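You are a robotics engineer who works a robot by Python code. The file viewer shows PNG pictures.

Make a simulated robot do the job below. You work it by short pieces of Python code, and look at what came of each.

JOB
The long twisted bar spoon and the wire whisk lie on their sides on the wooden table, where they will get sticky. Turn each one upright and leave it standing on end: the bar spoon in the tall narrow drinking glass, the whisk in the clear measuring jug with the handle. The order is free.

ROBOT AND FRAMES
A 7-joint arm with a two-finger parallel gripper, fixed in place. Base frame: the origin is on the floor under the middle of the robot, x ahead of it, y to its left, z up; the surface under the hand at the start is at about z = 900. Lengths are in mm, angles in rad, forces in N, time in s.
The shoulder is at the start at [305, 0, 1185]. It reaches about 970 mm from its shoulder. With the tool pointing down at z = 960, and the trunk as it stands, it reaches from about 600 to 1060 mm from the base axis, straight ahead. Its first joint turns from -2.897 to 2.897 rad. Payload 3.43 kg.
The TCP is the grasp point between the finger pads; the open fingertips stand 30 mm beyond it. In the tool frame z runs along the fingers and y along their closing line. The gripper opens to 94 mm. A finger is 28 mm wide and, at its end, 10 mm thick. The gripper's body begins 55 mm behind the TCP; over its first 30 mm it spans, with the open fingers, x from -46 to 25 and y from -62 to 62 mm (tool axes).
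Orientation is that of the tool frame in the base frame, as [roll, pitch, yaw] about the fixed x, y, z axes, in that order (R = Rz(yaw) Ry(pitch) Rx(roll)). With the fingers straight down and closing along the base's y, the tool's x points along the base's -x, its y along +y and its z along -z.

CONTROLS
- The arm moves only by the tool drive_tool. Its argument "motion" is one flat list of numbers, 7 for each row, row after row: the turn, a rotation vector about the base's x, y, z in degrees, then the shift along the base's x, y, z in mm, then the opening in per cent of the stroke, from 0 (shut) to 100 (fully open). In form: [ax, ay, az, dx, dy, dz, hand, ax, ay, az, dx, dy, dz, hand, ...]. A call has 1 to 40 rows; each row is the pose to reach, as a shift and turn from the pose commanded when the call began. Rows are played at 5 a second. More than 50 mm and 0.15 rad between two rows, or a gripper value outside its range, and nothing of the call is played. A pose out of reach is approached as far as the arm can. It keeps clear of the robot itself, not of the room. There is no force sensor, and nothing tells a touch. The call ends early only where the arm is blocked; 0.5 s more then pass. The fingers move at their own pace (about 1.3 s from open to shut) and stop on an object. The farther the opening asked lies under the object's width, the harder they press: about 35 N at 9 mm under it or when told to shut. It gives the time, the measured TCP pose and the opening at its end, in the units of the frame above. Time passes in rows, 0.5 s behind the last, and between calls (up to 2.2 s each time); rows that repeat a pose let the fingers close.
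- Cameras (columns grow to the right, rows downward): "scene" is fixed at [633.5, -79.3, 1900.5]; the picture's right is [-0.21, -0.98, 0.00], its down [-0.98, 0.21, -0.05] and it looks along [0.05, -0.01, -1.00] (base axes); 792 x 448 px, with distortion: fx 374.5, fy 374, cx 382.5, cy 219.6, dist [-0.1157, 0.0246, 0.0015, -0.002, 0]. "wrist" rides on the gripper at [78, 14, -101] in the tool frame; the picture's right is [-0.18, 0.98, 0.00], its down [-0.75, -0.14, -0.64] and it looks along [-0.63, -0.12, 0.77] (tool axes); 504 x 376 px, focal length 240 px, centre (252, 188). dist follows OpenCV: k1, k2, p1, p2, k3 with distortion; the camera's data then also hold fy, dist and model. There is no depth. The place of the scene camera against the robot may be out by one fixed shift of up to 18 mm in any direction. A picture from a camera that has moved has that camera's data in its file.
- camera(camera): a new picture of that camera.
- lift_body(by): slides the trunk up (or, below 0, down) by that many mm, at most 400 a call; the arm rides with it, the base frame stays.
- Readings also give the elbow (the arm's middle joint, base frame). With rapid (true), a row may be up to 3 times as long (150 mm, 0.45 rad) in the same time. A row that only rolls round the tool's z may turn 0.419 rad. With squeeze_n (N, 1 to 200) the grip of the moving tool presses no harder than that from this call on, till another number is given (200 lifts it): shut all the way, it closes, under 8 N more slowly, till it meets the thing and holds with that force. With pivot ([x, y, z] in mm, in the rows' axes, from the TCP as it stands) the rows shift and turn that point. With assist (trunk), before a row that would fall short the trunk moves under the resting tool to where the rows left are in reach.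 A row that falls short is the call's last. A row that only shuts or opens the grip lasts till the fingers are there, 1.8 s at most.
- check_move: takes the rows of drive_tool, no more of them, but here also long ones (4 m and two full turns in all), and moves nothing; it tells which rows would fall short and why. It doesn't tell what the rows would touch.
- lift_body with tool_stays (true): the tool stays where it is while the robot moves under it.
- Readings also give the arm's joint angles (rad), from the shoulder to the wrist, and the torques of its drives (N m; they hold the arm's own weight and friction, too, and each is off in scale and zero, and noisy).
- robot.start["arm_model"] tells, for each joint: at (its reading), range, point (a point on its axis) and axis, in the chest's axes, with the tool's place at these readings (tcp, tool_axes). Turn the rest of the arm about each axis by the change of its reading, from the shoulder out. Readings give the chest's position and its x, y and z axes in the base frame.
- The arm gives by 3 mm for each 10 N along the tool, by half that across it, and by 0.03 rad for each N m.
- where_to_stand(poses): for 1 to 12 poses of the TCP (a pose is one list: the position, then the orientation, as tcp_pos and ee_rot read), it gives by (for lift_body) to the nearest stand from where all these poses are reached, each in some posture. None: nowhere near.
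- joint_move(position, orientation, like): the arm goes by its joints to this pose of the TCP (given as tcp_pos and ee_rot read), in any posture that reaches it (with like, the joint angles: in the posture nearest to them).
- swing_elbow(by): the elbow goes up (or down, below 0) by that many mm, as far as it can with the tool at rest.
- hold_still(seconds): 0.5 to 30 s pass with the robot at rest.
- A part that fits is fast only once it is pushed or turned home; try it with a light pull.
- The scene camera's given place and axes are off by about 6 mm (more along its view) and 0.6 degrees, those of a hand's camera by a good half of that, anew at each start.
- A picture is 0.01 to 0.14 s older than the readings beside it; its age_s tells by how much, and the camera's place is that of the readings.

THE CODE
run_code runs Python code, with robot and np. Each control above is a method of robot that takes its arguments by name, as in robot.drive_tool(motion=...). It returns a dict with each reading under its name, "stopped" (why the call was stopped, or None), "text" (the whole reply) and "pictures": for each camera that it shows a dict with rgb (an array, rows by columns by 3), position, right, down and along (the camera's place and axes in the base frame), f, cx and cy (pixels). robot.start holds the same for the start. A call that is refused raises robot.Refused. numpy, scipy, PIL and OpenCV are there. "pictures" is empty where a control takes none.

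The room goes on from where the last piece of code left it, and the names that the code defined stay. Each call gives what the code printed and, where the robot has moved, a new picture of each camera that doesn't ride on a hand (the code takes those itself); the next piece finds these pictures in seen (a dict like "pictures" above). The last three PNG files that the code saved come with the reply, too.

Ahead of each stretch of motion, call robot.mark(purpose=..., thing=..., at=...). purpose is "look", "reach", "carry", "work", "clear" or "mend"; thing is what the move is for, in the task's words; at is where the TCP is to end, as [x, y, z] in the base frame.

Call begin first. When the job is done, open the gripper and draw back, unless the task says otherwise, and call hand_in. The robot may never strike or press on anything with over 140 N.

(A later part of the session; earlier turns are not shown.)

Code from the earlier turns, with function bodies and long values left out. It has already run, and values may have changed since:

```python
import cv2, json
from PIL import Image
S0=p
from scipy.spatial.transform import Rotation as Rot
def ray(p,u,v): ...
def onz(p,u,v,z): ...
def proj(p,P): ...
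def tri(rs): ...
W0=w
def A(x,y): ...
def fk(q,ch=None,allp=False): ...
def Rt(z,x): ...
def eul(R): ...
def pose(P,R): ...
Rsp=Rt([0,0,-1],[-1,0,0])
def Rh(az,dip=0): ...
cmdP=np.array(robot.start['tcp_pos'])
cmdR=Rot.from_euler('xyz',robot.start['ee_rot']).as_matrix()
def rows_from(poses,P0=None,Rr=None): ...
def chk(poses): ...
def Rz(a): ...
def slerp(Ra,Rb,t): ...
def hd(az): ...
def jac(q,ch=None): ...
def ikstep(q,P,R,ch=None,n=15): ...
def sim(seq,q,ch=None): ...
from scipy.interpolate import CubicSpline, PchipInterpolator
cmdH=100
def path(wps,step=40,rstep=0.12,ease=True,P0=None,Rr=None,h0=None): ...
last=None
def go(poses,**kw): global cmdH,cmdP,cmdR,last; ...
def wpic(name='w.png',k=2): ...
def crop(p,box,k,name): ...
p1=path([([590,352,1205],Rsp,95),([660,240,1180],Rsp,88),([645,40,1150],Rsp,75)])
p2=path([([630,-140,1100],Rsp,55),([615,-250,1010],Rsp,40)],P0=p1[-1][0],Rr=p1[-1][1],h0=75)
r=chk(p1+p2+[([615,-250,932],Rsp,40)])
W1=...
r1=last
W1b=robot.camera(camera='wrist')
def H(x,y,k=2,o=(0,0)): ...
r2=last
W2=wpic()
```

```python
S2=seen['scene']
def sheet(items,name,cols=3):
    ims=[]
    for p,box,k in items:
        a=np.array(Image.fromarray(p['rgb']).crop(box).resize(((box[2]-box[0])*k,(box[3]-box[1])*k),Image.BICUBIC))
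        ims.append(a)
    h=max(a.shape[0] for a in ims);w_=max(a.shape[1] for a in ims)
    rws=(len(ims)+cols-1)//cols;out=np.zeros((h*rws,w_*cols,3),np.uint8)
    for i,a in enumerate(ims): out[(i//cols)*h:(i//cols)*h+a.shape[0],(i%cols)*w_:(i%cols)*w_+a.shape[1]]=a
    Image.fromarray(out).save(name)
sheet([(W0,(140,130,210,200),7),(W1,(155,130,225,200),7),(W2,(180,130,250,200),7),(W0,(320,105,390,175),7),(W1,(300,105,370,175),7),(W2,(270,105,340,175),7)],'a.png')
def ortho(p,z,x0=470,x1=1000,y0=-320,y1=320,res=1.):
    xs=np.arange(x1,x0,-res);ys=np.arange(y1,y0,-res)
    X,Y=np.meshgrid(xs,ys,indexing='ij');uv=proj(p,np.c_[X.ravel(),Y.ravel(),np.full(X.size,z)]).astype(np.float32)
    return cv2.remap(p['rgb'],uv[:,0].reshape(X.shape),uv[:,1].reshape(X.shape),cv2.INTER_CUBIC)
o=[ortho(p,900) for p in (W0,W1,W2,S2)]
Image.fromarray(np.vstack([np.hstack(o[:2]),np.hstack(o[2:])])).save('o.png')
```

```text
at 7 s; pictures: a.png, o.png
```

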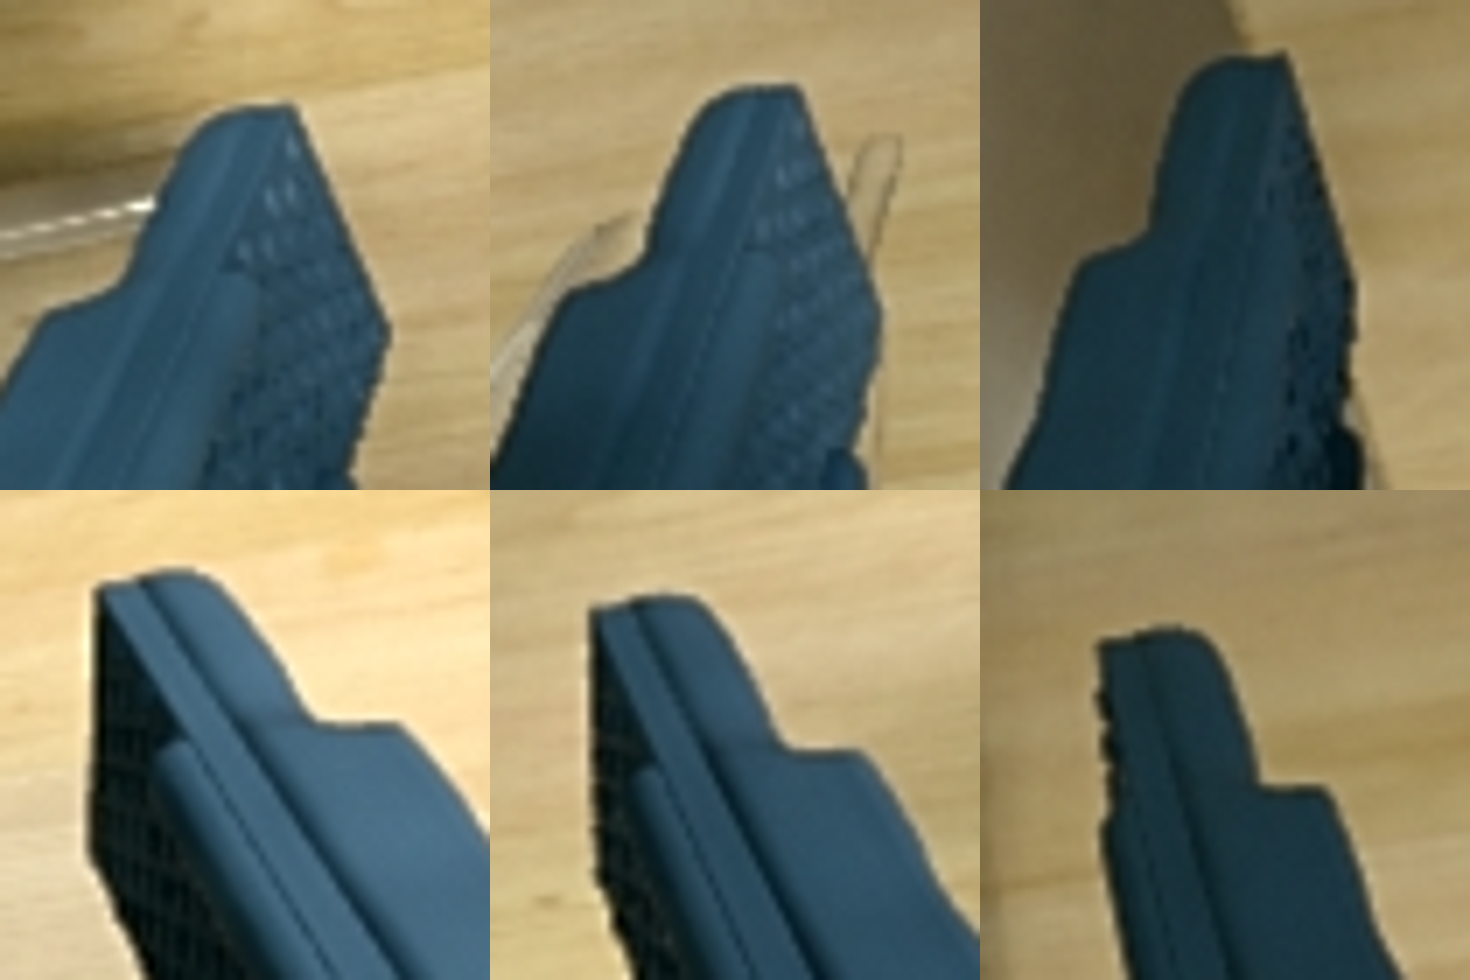

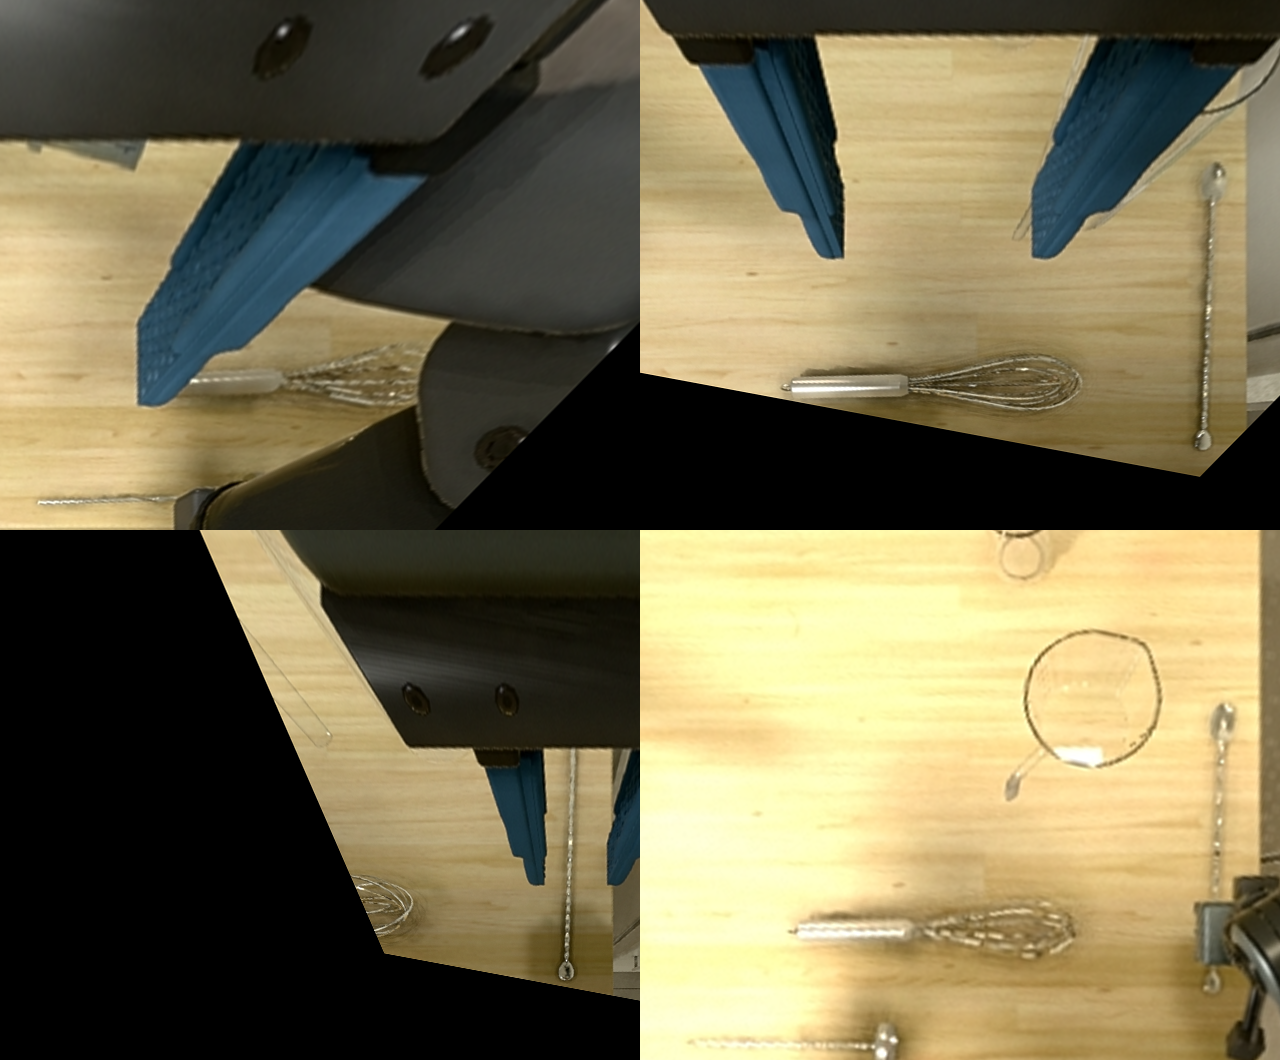

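```python
def avgpic(cam,n=6):
    ps=[robot.camera(camera=cam)['pictures'][cam] for i in range(n)]
    p=dict(ps[0]);p['rgb']=np.mean([a['rgb'] for a in ps],0).round().astype(np.uint8);return p
S2=avgpic('scene');W2=avgpic('wrist')
def hp(a):
    g=np.log(a[...,1:].astype(np.float32).mean(2)+10)
    return cv2.GaussianBlur(g,(0,0),1.2)-cv2.GaussianBlur(g,(0,0),7)
o=[ortho(p,900) for p in (W0,W1,W2,S2)]
v=[np.clip(128+hp(a)*1500,0,255).astype(np.uint8) for a in o]
Image.fromarray(np.vstack([np.hstack(v[:2]),np.hstack(v[2:])])).resize((1920,1590),Image.BICUBIC).save('o.png')
```

```text
at 7 s; pictures: o.png
```

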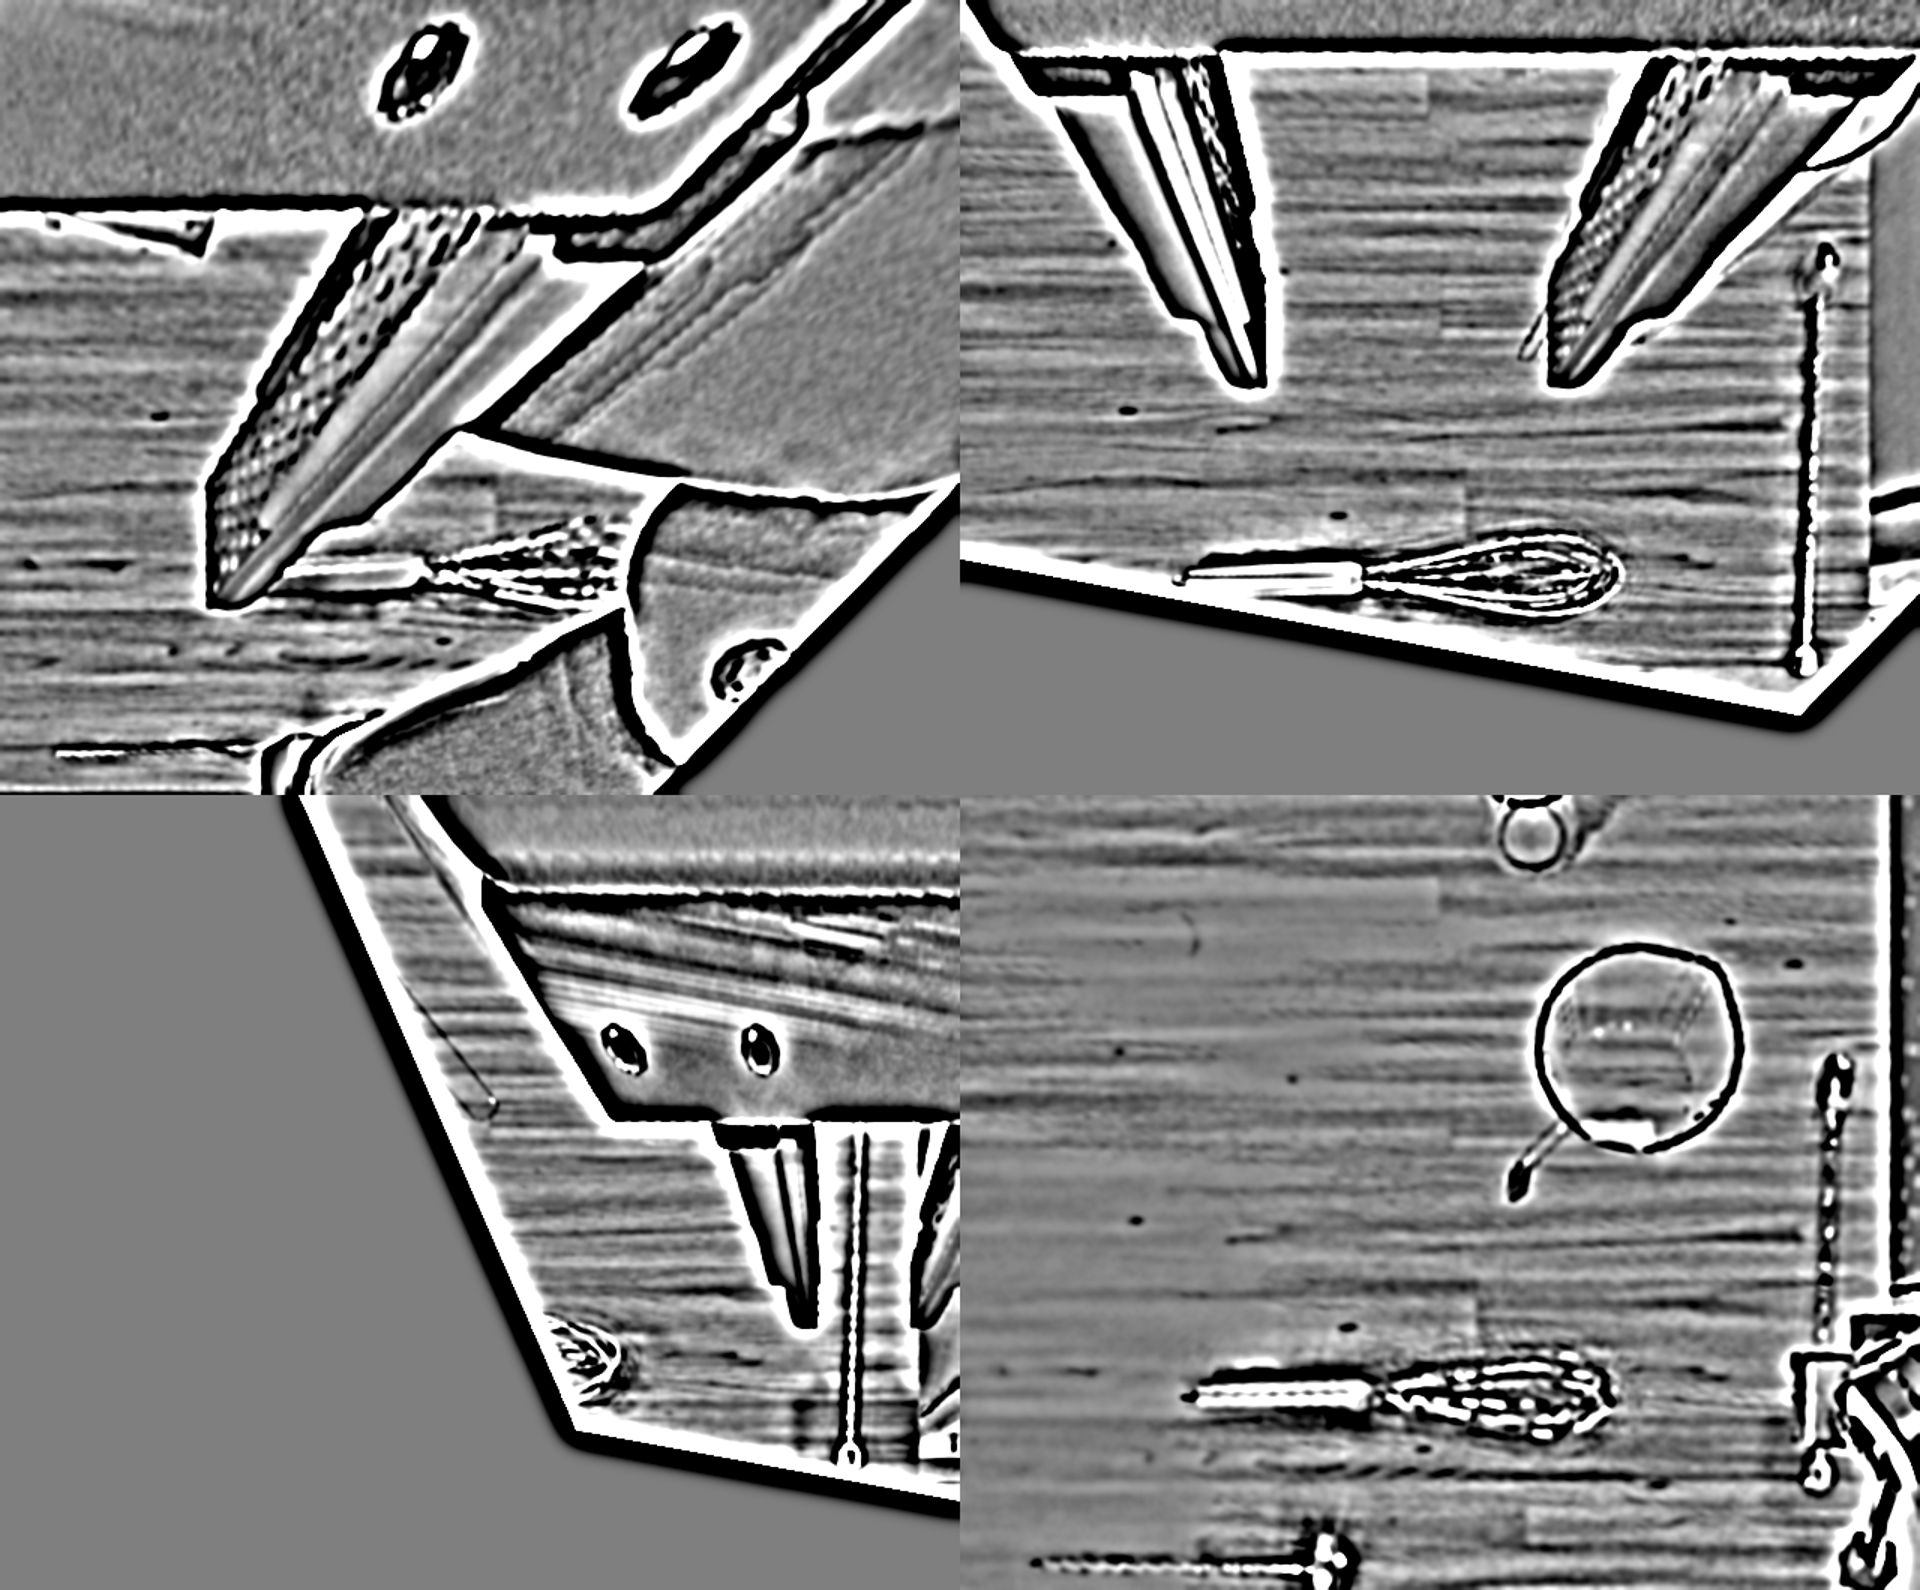

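```python
from scipy.optimize import least_squares
def O(x,y): return np.array([1000-((y+.5)/1.5-.5),320-((x+.5)/1.5-.5),900])
pics={'W0':W0,'W1':W1,'W2':W2,'S':S2}
man=[{'W0':(160,416),'W1':(168,411),'S':(176,425)},{'W1':(378,516),'S':(388,532)},{'W0':(444,641),'S':(463,654)},{'W1':(152,243),'S':(159,257)},{'W1':(324,271),'S':(332,284)},{'W0':(495,492),'W1':(506,487),'S':(516,504)}]
feats=[{k:proj(pics[k],O(*v))[0] for k,v in m.items()} for m in man]
hv={k:hp(ortho(p,900)) for k,p in pics.items()}
def match(a,b,cx,cy,hw,hh,sr=20):
    T=hv[a][cy-hh:cy+hh+1,cx-hw:cx+hw+1];I=hv[b][cy-hh-sr:cy+hh+sr+1,cx-hw-sr:cx+hw+sr+1]
    T=np.clip(T,-.08,.08);I=np.clip(I,-.08,.08)
    m=cv2.matchTemplate(I,T,cv2.TM_CCOEFF_NORMED);j,i=np.unravel_index(m.argmax(),m.shape)
    if not(0<i<2*sr and 0<j<2*sr): return None
    di=(m[j,i-1]-m[j,i+1])/(2*(m[j,i-1]-2*m[j,i]+m[j,i+1]));dj=(m[j-1,i]-m[j+1,i])/(2*(m[j-1,i]-2*m[j,i]+m[j+1,i]))
    return i-sr+di,j-sr+dj,m[j,i]
for a,b,cx,cy,hw,hh in [('W1','W2',485,378,28,22),('W1','W2',440,300,50,25),('W1','W2',470,345,30,22),('W1','W2',400,290,40,20),('W1','S',485,378,28,22),('W1','S',480,290,50,20),('W1','S',310,65,35,20),('W1','S',320,215,35,25),('W1','S',190,285,35,18),('W0','W1',60,300,35,50),('W0','W1',60,200,35,35)]:
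    m=match(a,b,cx,cy,hw,hh);print(a,b,cx,cy,None if m is None else np.round(m,2).tolist())
    if m is not None and m[2]>.6:
        feats.append({a:proj(pics[a],[1000-cy,320-cx,900])[0],b:proj(pics[b],[1000-cy-m[1],320-cx-m[0],900])[0]})
sheet([(W1,(0,15,50,65),10),(W2,(222,0,272,50),10),(S2,(428,232,478,282),10),(W1,(98,162,148,212),10),(S2,(412,140,462,190),10),(W1,(335,0,385,50),10)],'a.png')
```

```text
W1 W2 485 378 [5.29, 1.38, 0.96]
W1 W2 440 300 [-5.49, 2.7, 0.87]
W1 W2 470 345 [4.68, 1.93, 0.98]
W1 W2 400 290 [6.23, 2.38, 0.97]
W1 S 485 378 [10.19, 11.79, 0.96]
W1 S 480 290 [9.89, 10.06, 0.98]
W1 S 310 65 [7.33, 8.03, 0.67]
W1 S 320 215 [6.94, 9.02, 0.94]
W1 S 190 285 [6.35, 10.09, 0.89]
W0 W1 60 300 [4.79, -3.71, 0.94]
W0 W1 60 200 [4.26, -4.33, 0.85]
at 7 s; pictures: a.png
```

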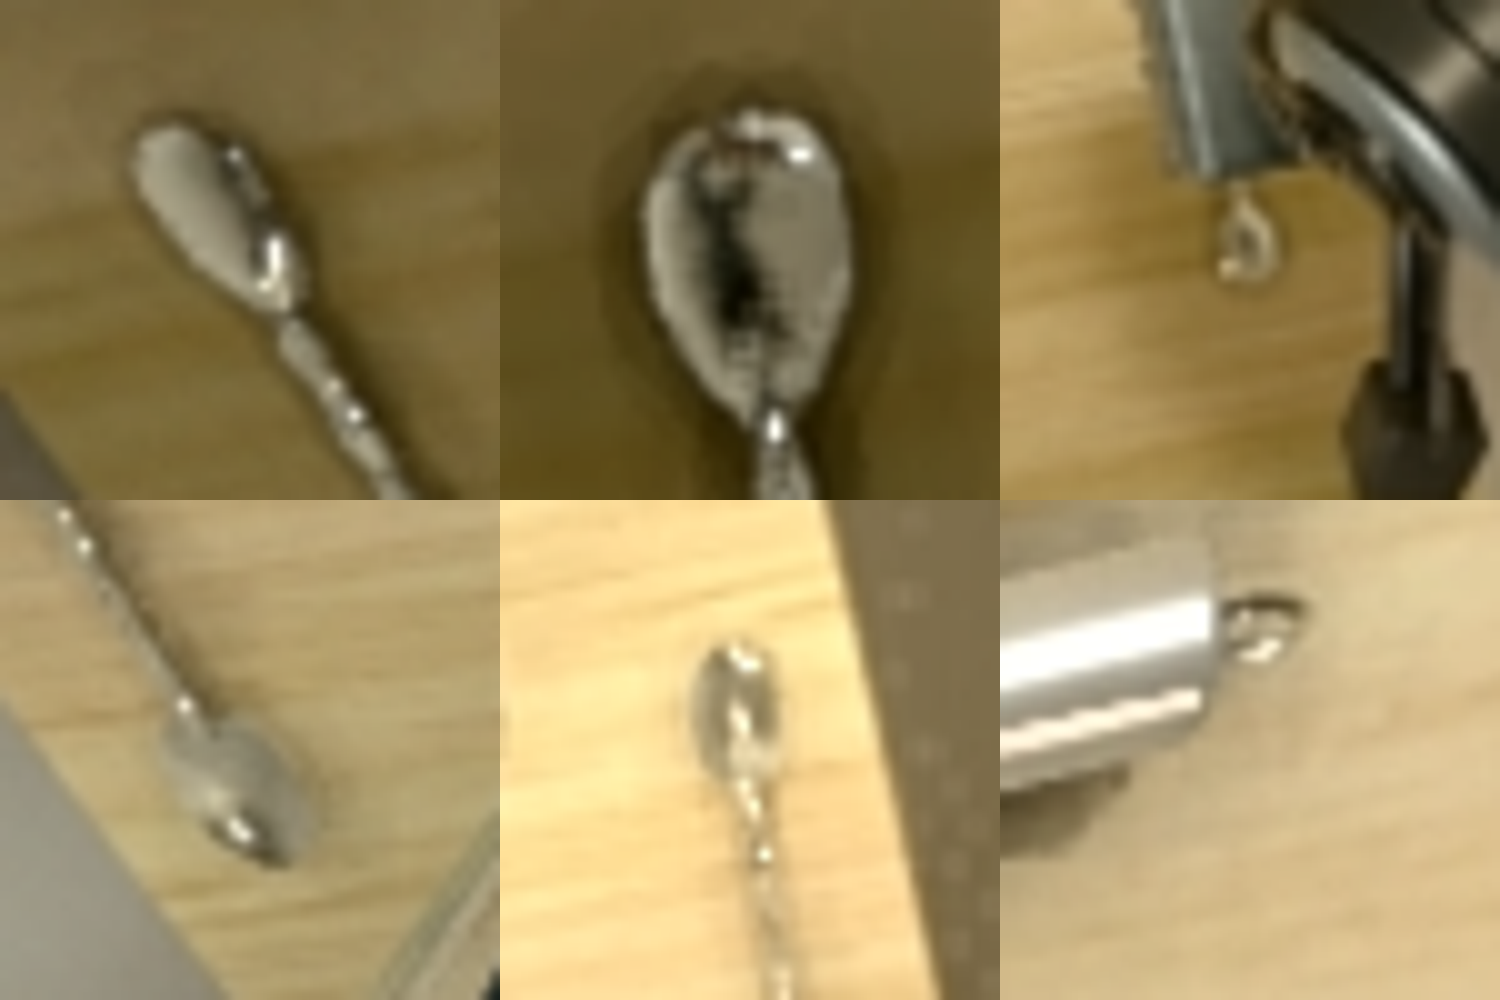

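```python
feats=[f for i,f in enumerate(feats) if i!=7]
def Rof(r): return Rot.from_euler('xyz',r['ee_rot']).as_matrix()
def camR(p): return np.c_[p['right'],p['down'],p['along']]
reads={'W0':robot.start,'W1':r1,'W2':r2}
for k,r in reads.items():
    R=Rof(r);print(k,np.round(R.T@(pics[k]['position']-np.array(r['tcp_pos'])),2).tolist(),np.round(R.T@camR(pics[k]),3).tolist())
Cp=np.mean([Rof(r).T@(pics[k]['position']-np.array(r['tcp_pos'])) for k,r in reads.items()],0)
CR=Rot.from_matrix([Rof(r).T@camR(pics[k]) for k,r in reads.items()]).mean().as_matrix()
fing=[]
for gap,bl,br,ln,lf,rn,rf in [(93.9,(140,130),(320,105),(294,104),(391,328),(95,100),(86,368)),(70.9,(155,130),(300,105),(309,86),(392,315),(98,118),(96+10,390)),(38.0,(180,130),(270,105),(306,52),(376,285),(118,152),None)]:
    fing+=[(1,-1,gap,H(*ln,7,bl)),(-1,-1,gap,H(*lf,7,bl)),(1,1,gap,H(*rn,7,br))]
    if rf and gap>90: fing+=[(-1,1,gap,H(*rf,7,br))]
def mk(p,pos,R):
    q=dict(p);q['position']=pos;q['right'],q['down'],q['along']=R.T;return q
def rv(a): return Rot.from_rotvec(np.radians(a)).as_matrix()
def wcam(p,m,n=np.zeros(6)):
    Rtool=camR(p)@CR.T;Pt=p['position']-Rtool@Cp
    Rtool=rv(n[3:])@Rtool;Pt=Pt+n[:3]
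    return mk(p,Pt+Rtool@(Cp+m[:3]),Rtool@rv(m[3:])@CR)
def scam(p,s): return mk(p,S0['position']+s[:3],rv(s[3:])@camR(S0))
def BA(feats,pics,extra=None):
    wk=[k for k in pics if k!='S']
    def unpack(x):
        m=x[:6];s=x[6:12];zt=x[12];fw=x[13];gb=x[14]
        cams={k:wcam(pics[k],m,x[15+6*i:21+6*i]) for i,k in enumerate(wk)};cams['S']=scam(pics['S'],s)
        return m,s,zt,fw,gb,cams,x[15+6*len(wk):].reshape(-1,2)
    def res(x):
        m,s,zt,fw,gb,cams,XY=unpack(x)
        r=[m[:3]/2.5,m[3:]/.3,s[:3]/11,s[3:]/.5,[(zt-900)/15,(fw-13.5)/1,gb/.7]]
        for i in range(len(wk)): r+=[x[15+6*i:18+6*i]/1.0,x[18+6*i:21+6*i]/.15]
        for f,xy in zip(feats,XY):
            for k,uv in f.items(): r.append((proj(cams[k],[*xy,zt])[0]-uv)/(.35 if k=='S' else .6))
        c=mk(W0,Cp+m[:3],rv(m[3:])@CR)
        for sx,sy,gap,uv in fing: r.append((proj(c,[sx*fw,sy*(gap/2+gb),30])[0]-uv)/.7)
        if extra: r+=extra(cams,zt,m)
        return np.concatenate(r)
    x0=np.r_[np.zeros(12),900,13.5,0,np.zeros(6*len(wk)),np.array([onz(pics[list(f)[0]],*list(f.values())[0],900)[:2] for f in feats]).ravel()]
    so=least_squares(res,x0,loss='soft_l1',f_scale=2);sd=np.sqrt(np.diag(np.linalg.inv(so.jac.T@so.jac)))
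    m,s,zt,fw,gb,cams,XY=unpack(so.x)
    print('m',np.round(m,2).tolist(),np.round(sd[:6],2).tolist());print('s',np.round(s,2).tolist(),np.round(sd[6:12],2).tolist());print('zt',zt,sd[12],'fw',fw,'gb',gb,'rms',np.sqrt(np.mean(so.fun**2)),'max',abs(so.fun).max())
    print('pose noise',np.round(so.x[15:15+6*len(wk)].reshape(-1,6),2).tolist())
    return m,s,zt,cams
m,sc,zt,cams=BA(feats,pics)
print('knob neck',tri([ray(cams['W1'],*H(283,312,10,(0,15))),ray(cams['W2'],*H(273,422,10,(222,0)))]))
print('knob c',tri([ray(cams['W1'],*H(205,200,10,(0,15))),ray(cams['W2'],*H(250,245,10,(222,0)))]))
print('bowl tip',tri([ray(cams['W1'],*H(287,366,10,(98,162))),ray(cams['S'],*H(228,138,10,(412,140)))]))
print('bowl neck',tri([ray(cams['W1'],*H(200,225,10,(98,162))),ray(cams['S'],*H(245,280,10,(412,140)))]))
for x,y in [(500,90),(513,185),(525,270),(538,370),(547,440)]: print(onz(cams['W2'],*H(x,y),zt+6))
print('knob end',onz(cams['W2'],*H(492,21),zt+7))
```

```text
W0 [77.38, 12.76, -101.14] [[-0.184, -0.753, -0.631], [0.983, -0.141, -0.118], [-0.0, -0.642, 0.767]]
W1 [75.76, 15.26, -100.76] [[-0.185, -0.753, -0.631], [0.983, -0.141, -0.12], [0.002, -0.642, 0.766]]
W2 [75.22, 15.42, -101.26] [[-0.18, -0.757, -0.628], [0.984, -0.139, -0.115], [-0.001, -0.639, 0.77]]
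m [3.96, -2.95, -3.59, 0.21, -0.01, 0.01] [0.93, 0.58, 1.35, 0.18, 0.22, 0.15]
s [5.39, 0.85, -0.78, 0.09, -0.16, 0.07] [6.86, 6.62, 4.06, 0.38, 0.39, 0.22]
zt 898.246832554368 1.92953219789001 fw 13.204261023107613 gb 0.3196293143489225 rms 0.38943452940359563 max 1.5858923288029687
pose noise [[0.02, -0.08, 0.22, -0.02, -0.03, -0.03], [-0.13, 0.21, -0.38, 0.01, 0.03, 0.01], [0.07, -0.13, 0.17, 0.01, -0.01, -0.0]]
knob neck (array([ 566.4, -250.1,  900.7]), [0.1, 0.1])
knob c (array([ 554.2, -249.5,  901.7]), [0.3, 0.3])
bowl tip (array([ 837.2, -262.4,  899.6]), [0.0, 0.0])
bowl neck (array([ 797.8, -257.4,  903. ]), [0.5, 0.5])
[ 567.8 -249.6  904.2]
[ 604.5 -250.8  904.2]
[ 646.  -252.   904.2]
[ 710.5 -254.5  904.2]
[ 770.8 -256.9  904.2]
knob end [ 545.9 -248.3  905.2]
at 7 s; pictures: none, as the robot has not moved
```

```python
Cp=np.array([78.,14,-101])
Rsp2=Rz(-2.1)@Rsp
go(path([([615,-250,932],Rsp2,26)],step=25))
r3=last
W3=avgpic('wrist');Image.fromarray(W3['rgb']).resize((1512,1128),Image.BICUBIC).save('w.png')
def tcp_of(p):
    Rtool=camR(p)@CR.T;return p['position']-Rtool@Cp,Rtool
print(tcp_of(W3)[0],tcp_of(W2)[0],tcp_of(W1)[0],tcp_of(W0)[0])
```

```text
time: 9.1
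tcp_pos: [611.5, -252.4, 935.9]
ee_rot: [3.137, 0.003, 3.105]
finger_gap: 28.6
joint angles: [1.723, 1.459, -1.627, 2.257, 1.45, -1.592, 0.572]
joint torques: [0.91, 18.89, 10.06, 2.47, 0.06, -0.25, 0.15]
elbow: [282.2, -402.1, 1137.9]
joints allow a turn about the tool's z of: [2.443, -3.491]
trunk travel left (down, up): [-300.0, 190.0]
chest position: [306.5, -0.9, 1183.5]
chest axes: [[1.0, 0.0, -0.0012], [0.0, 1.0, 0.0007], [0.0012, -0.0007, 1.0]]
err [-3.5 -2.4  3.9] [ 0.3 -0.2  0. ]
[ 612.6 -250.8  935.4] [ 616.1 -251.8 1014.8] [ 645.6   37.6 1152.8] [ 464.4  350.3 1219. ]
at 9 s; pictures: scene, w.png
```

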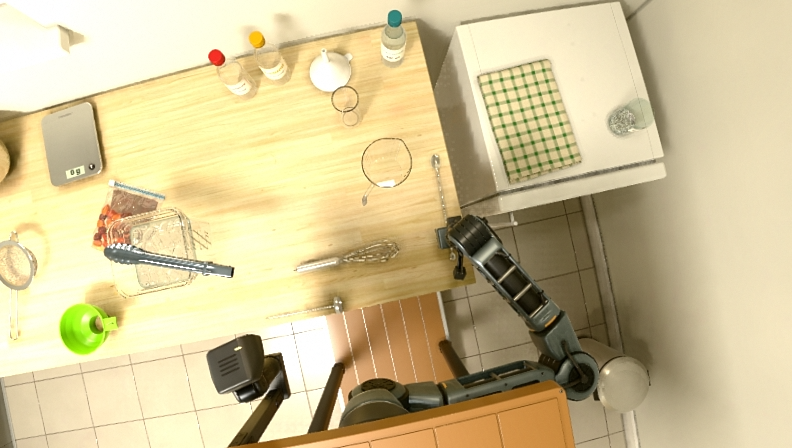

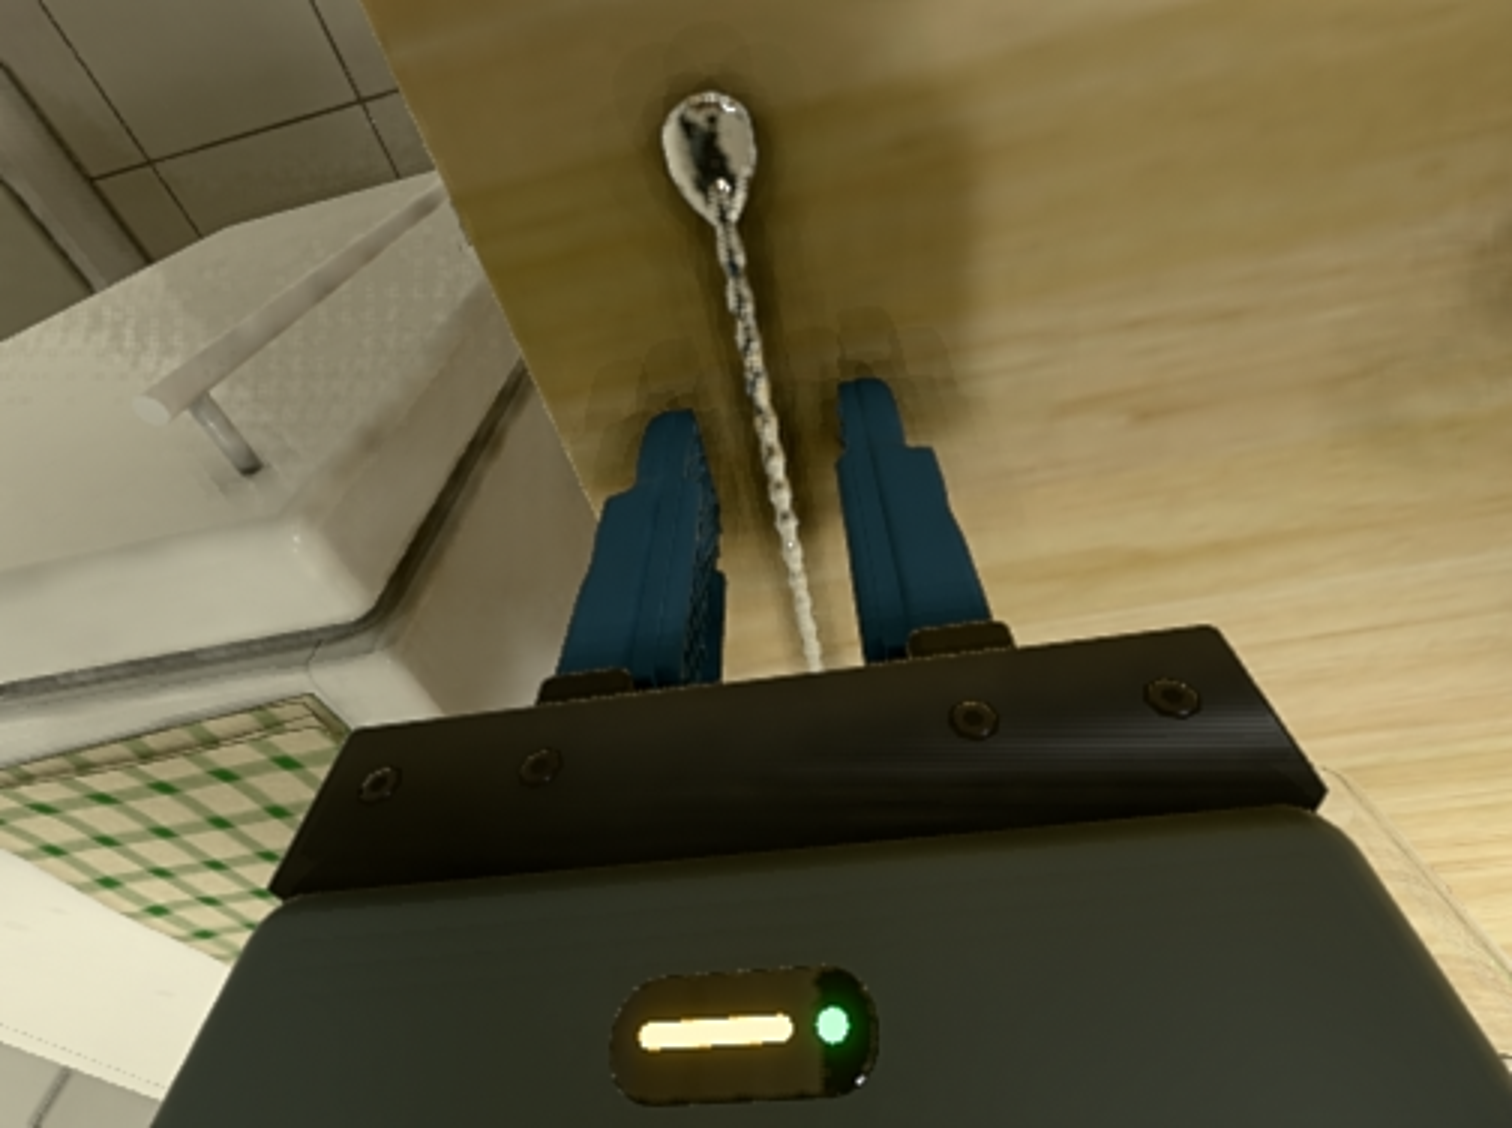

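```python
pics['W3']=W3
m,sc,zt,cams=BA(feats,{k:v for k,v in pics.items() if k!='W3'})
cams['W3']=wcam(W3,m)
def o2(p): return ortho(p,zt,530,760,-310,-60,.5)
def hp2(a):
    g=np.log(a[...,1:].astype(np.float32).mean(2)+10)
    return cv2.GaussianBlur(g,(0,0),2)-cv2.GaussianBlur(g,(0,0),12)
hv2={k:hp2(o2(cams[k])) for k in ('W1','W2','W3')}
Image.fromarray(np.hstack([np.clip(128+hv2[k]*1800,0,255).astype(np.uint8) for k in hv2])).save('o.png')
hv=hv2
f3=[]
for a,b,cx,cy,hw,hh in [('W2','W3',210,280,35,35),('W1','W3',210,280,35,35),('W2','W3',200,200,55,40),('W2','W3',200,120,55,40),('W2','W3',220,340,50,25),('W2','W3',130,170,50,40)]:
    mm=match(a,b,cx,cy,hw,hh,14);print(a,b,cx,cy,None if mm is None else np.round(mm,2).tolist())
    if mm is not None and mm[2]>.8:
        f3.append({a:proj(cams[a],[760-cy/2,-60-cx/2,zt])[0],b:proj(cams[b],[760-(cy+mm[1])/2,-60-(cx+mm[0])/2,zt])[0]})
```

```text
m [2.24, -2.47, -3.8, 0.21, -0.03, 0.01] [0.92, 0.57, 1.35, 0.18, 0.22, 0.15]
s [6.52, 1.17, -0.61, 0.1, -0.2, 0.06] [6.95, 6.62, 4.06, 0.38, 0.4, 0.22]
zt 898.5010977037712 1.9155694311194484 fw 13.225174718174625 gb 0.3648841661442099 rms 0.3678029276361085 max 1.5197530108233068
pose noise [[0.0, -0.09, 0.22, -0.02, -0.02, -0.03], [-0.14, 0.2, -0.38, 0.01, 0.03, 0.0], [0.08, -0.13, 0.17, 0.01, -0.01, -0.0]]
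W2 W3 210 280 [2.37, 3.51, 0.99]
W1 W3 210 280 [2.24, 3.44, 0.98]
W2 W3 200 200 [2.53, 3.75, 0.98]
W2 W3 200 120 None
W2 W3 220 340 [1.36, 3.39, 0.98]
W2 W3 130 170 [2.38, 3.9, 0.92]
at 9 s; pictures: o.png
```

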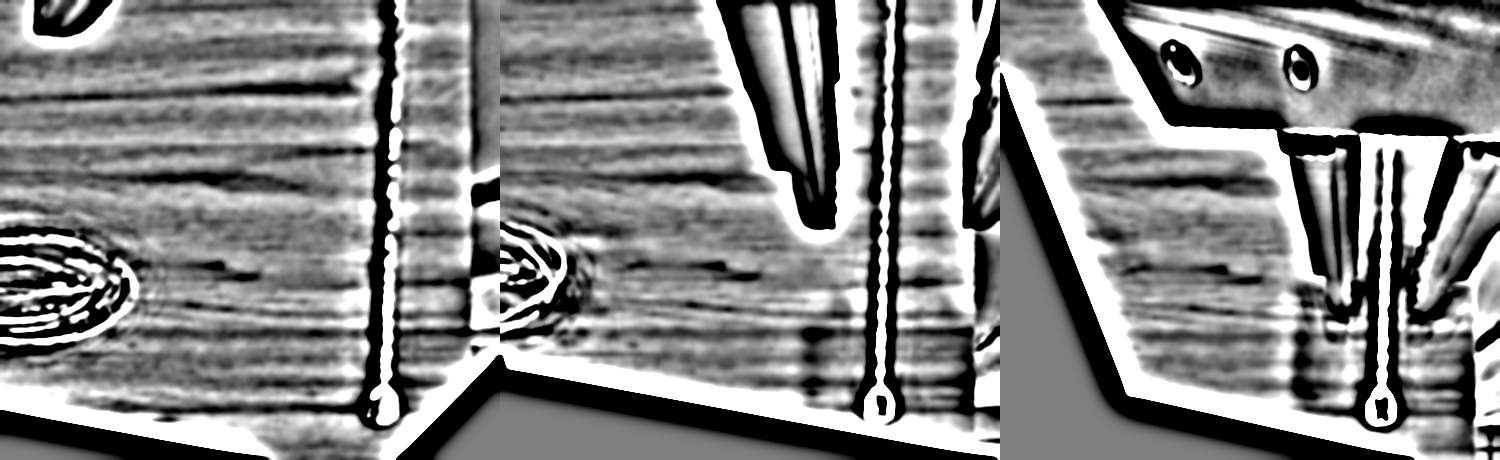

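```python
feats+=f3
m,sc,zt,cams=BA(feats,pics)
P=np.array([615,-250.5,924.2])
go([(np.array([615,-250.3,927.]),Rsp2,20),(P,Rsp2,16),(P,Rsp2,0)])
r4=last
W4=avgpic('wrist');Image.fromarray(W4['rgb']).resize((1512,1128),Image.BICUBIC).save('w.png');print(tcp_of(W4)[0])
```

```text
m [2.08, -2.48, -3.92, 0.19, 0.04, 0.02] [0.9, 0.55, 1.34, 0.17, 0.2, 0.15]
s [6.46, 1.03, -0.35, 0.1, -0.18, 0.05] [6.93, 6.62, 3.95, 0.37, 0.4, 0.22]
zt 897.8575385965682 1.761429514829089 fw 13.21533793978556 gb 0.37154055240182554 rms 0.35205822023110916 max 1.5699099163712704
pose noise [[-0.01, 0.0, 0.2, -0.01, -0.02, -0.02], [-0.25, 0.18, -0.52, 0.01, 0.04, -0.0], [-0.4, -0.45, -0.0, -0.01, 0.01, -0.01], [0.63, 0.25, 0.32, 0.01, -0.01, 0.0]]
time: 10.1
tcp_pos: [611.4, -251.4, 929.8]
ee_rot: [3.14, -0.004, 3.106]
finger_gap: 3.2
joint angles: [1.719, 1.461, -1.649, 2.257, 1.438, -1.58, 0.579]
joint torques: [0.31, 14.57, 6.32, 1.77, 0.12, 0.42, 0.2]
elbow: [282.4, -400.7, 1138.2]
joints allow a turn about the tool's z of: [2.443, -3.491]
trunk travel left (down, up): [-300.0, 190.0]
chest position: [306.6, -1.2, 1184.2]
chest axes: [[1.0, 0.0, -0.001], [0.0, 1.0, 0.0006], [0.001, -0.0006, 1.0]]
err [-3.6 -0.9  5.6] [0.1 0.2 0.1]
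[ 612.7 -250.4  931.5]
at 10 s; pictures: scene, w.png
```

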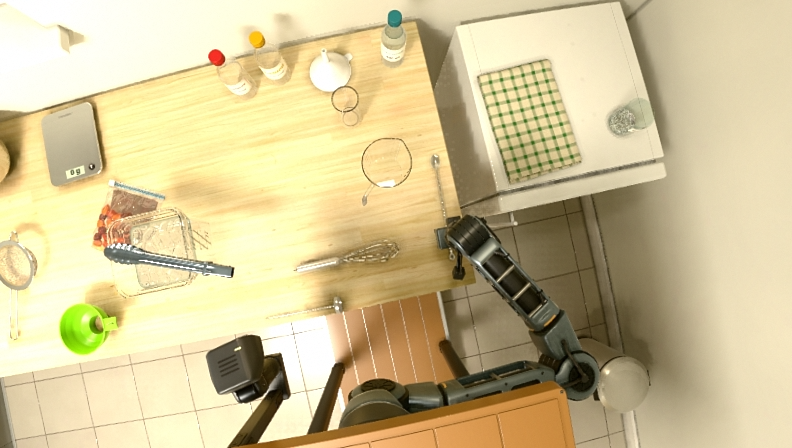

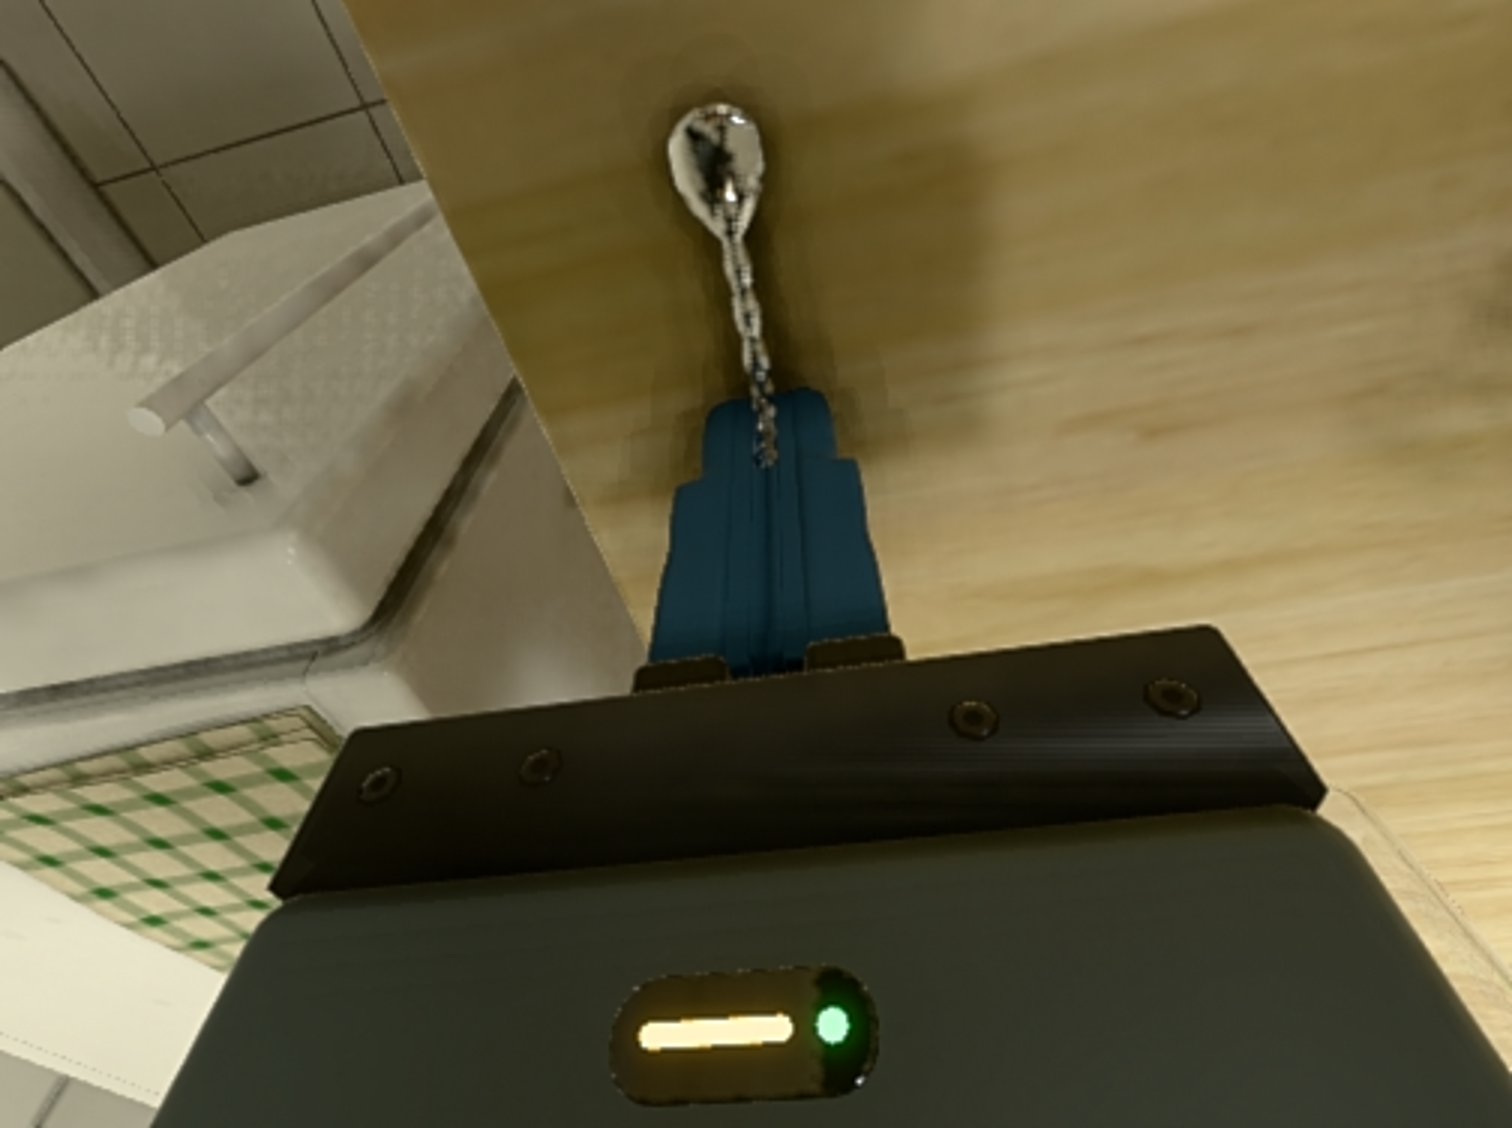

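```python
m,sc,zt,cams=BA(feats,pics,extra=lambda c,zt,m:[[(zt-900.2)/.8]])
S3=avgpic('scene',12);SC=scam(S3,sc)
crop(S3,(320,75,375,140),18,'a.png');crop(S3,(352,128,422,212),14,'b.png')
```

```text
m [2.75, -2.27, -4.95, 0.23, 0.02, 0.06] [0.72, 0.53, 1.07, 0.17, 0.2, 0.15]
s [5.94, 1.04, 0.16, 0.09, -0.16, 0.03] [6.87, 6.61, 3.92, 0.37, 0.39, 0.22]
zt 899.7910784139727 0.7597334502986349 fw 13.31371080000425 gb 0.6468571005674103 rms 0.3687290401567518 max 1.9788558501421498
pose noise [[0.03, -0.18, 0.25, -0.04, -0.03, -0.04], [-0.38, 0.03, -0.27, -0.0, 0.05, -0.0], [-0.41, -0.28, 0.1, 0.01, 0.0, -0.01], [0.74, 0.43, 0.56, 0.03, -0.02, 0.0]]
at 10 s; pictures: a.png, b.png
```

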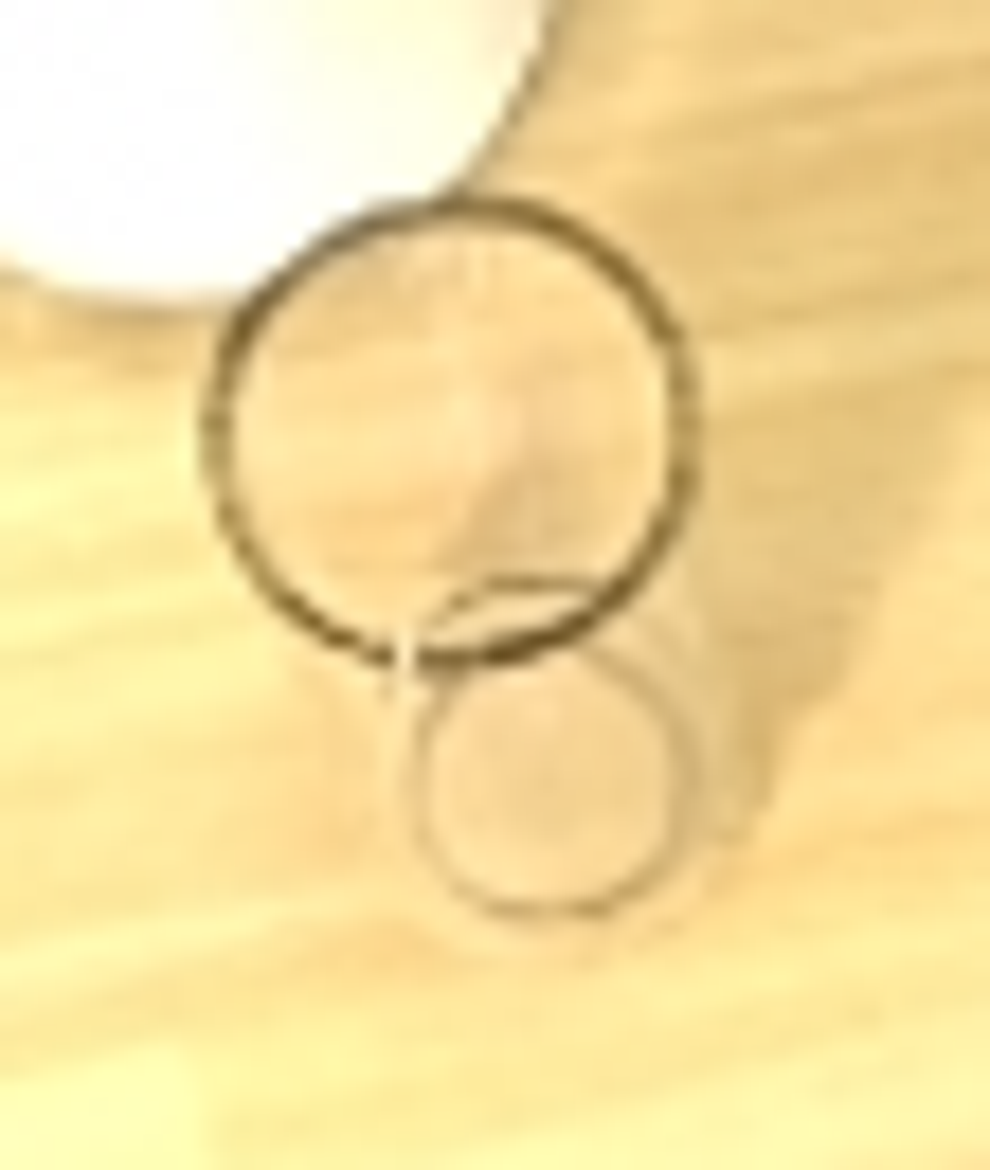

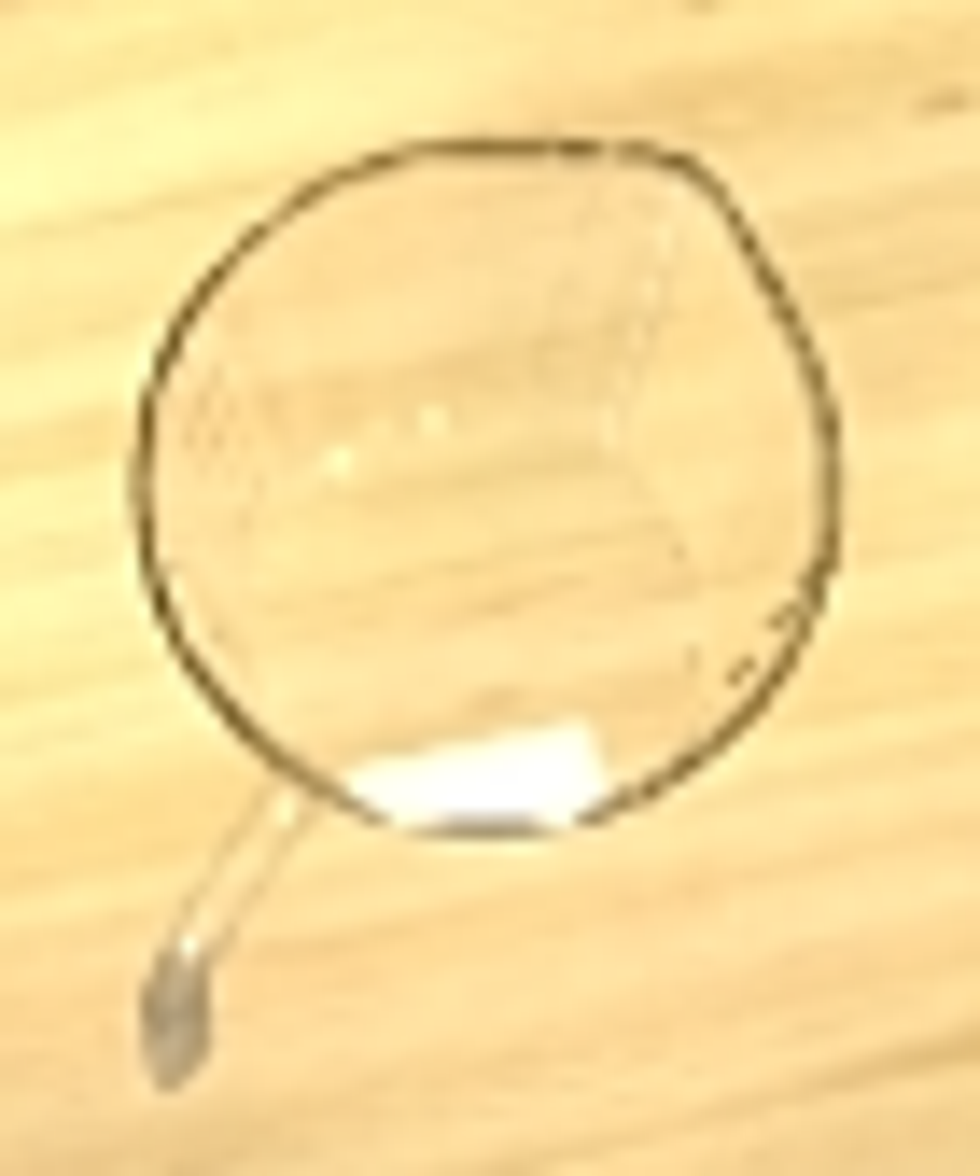

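```python
gb_=onz(SC,*H(552,780,18,(320,75)),901);print('glass foot',gb_)
for z in (1030,1040,1050,1060,1070):
    c=onz(SC,*H(450,435,18,(320,75)),z);print(z,c,np.linalg.norm(onz(SC,*H(683,435,18,(320,75)),z)-onz(SC,*H(217,435,18,(320,75)),z))/2)
for z in (1020,1040,1060,1080):
    c=onz(SC,*H(487,488,14,(352,128)),z);print('jug',z,c,np.linalg.norm(onz(SC,*H(832,488,14,(352,128)),z)-onz(SC,*H(143,488,14,(352,128)),z))/2)
def circ(c,r,n=90): a=np.linspace(0,2*np.pi,n);return np.array(c)+np.c_[r*np.cos(a),r*np.sin(a),0*a]
def overlay(p,box,k,curves,name):
    a=np.array(Image.fromarray(p['rgb']).crop(box).resize(((box[2]-box[0])*k,(box[3]-box[1])*k),Image.BICUBIC))
    for P,col in curves:
        for u,v in proj(p,P):
            if abs(u)<5e3 and abs(v)<5e3: cv2.circle(a,(int((u-box[0]+.5)*k),int((v-box[1]+.5)*k)),2,col,-1)
    Image.fromarray(a).save(name)
cv=[]
for z,col in ((1020,(255,0,0)),(1040,(0,255,0)),(1060,(0,0,255))):
    c=onz(SC,*H(487,488,14,(352,128)),z);r_=np.linalg.norm(onz(SC,*H(832,488,14,(352,128)),z)-c);cv.append((circ(c,r_),col))
overlay(cams['W1'],(100,130,240,270),9,cv,'a.png')
crop(S0,(352,128,422,212),14,'b.png')
```

```text
glass foot [982.  -58.5 901. ]
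1030 [ 987.6  -57.2 1030. ] 31.15313576710565
1040 [ 983.6  -57.5 1040. ] 30.79532668779264
1050 [ 979.6  -57.7 1050. ] 30.43751760847962
1060 [ 975.6  -58.  1060. ] 30.07970852916659
1070 [ 971.6  -58.2 1070. ] 29.721899449853563
jug 1020 [ 815.9 -123.2 1020. ] 58.62765090261977
jug 1040 [ 811.9 -122.1 1040. ] 57.2962083899313
jug 1060 [ 807.9 -121.1 1060. ] 55.96476587724283
jug 1080 [ 803.9 -120.1 1080. ] 54.63332336455437
at 10 s; pictures: a.png, b.png
```

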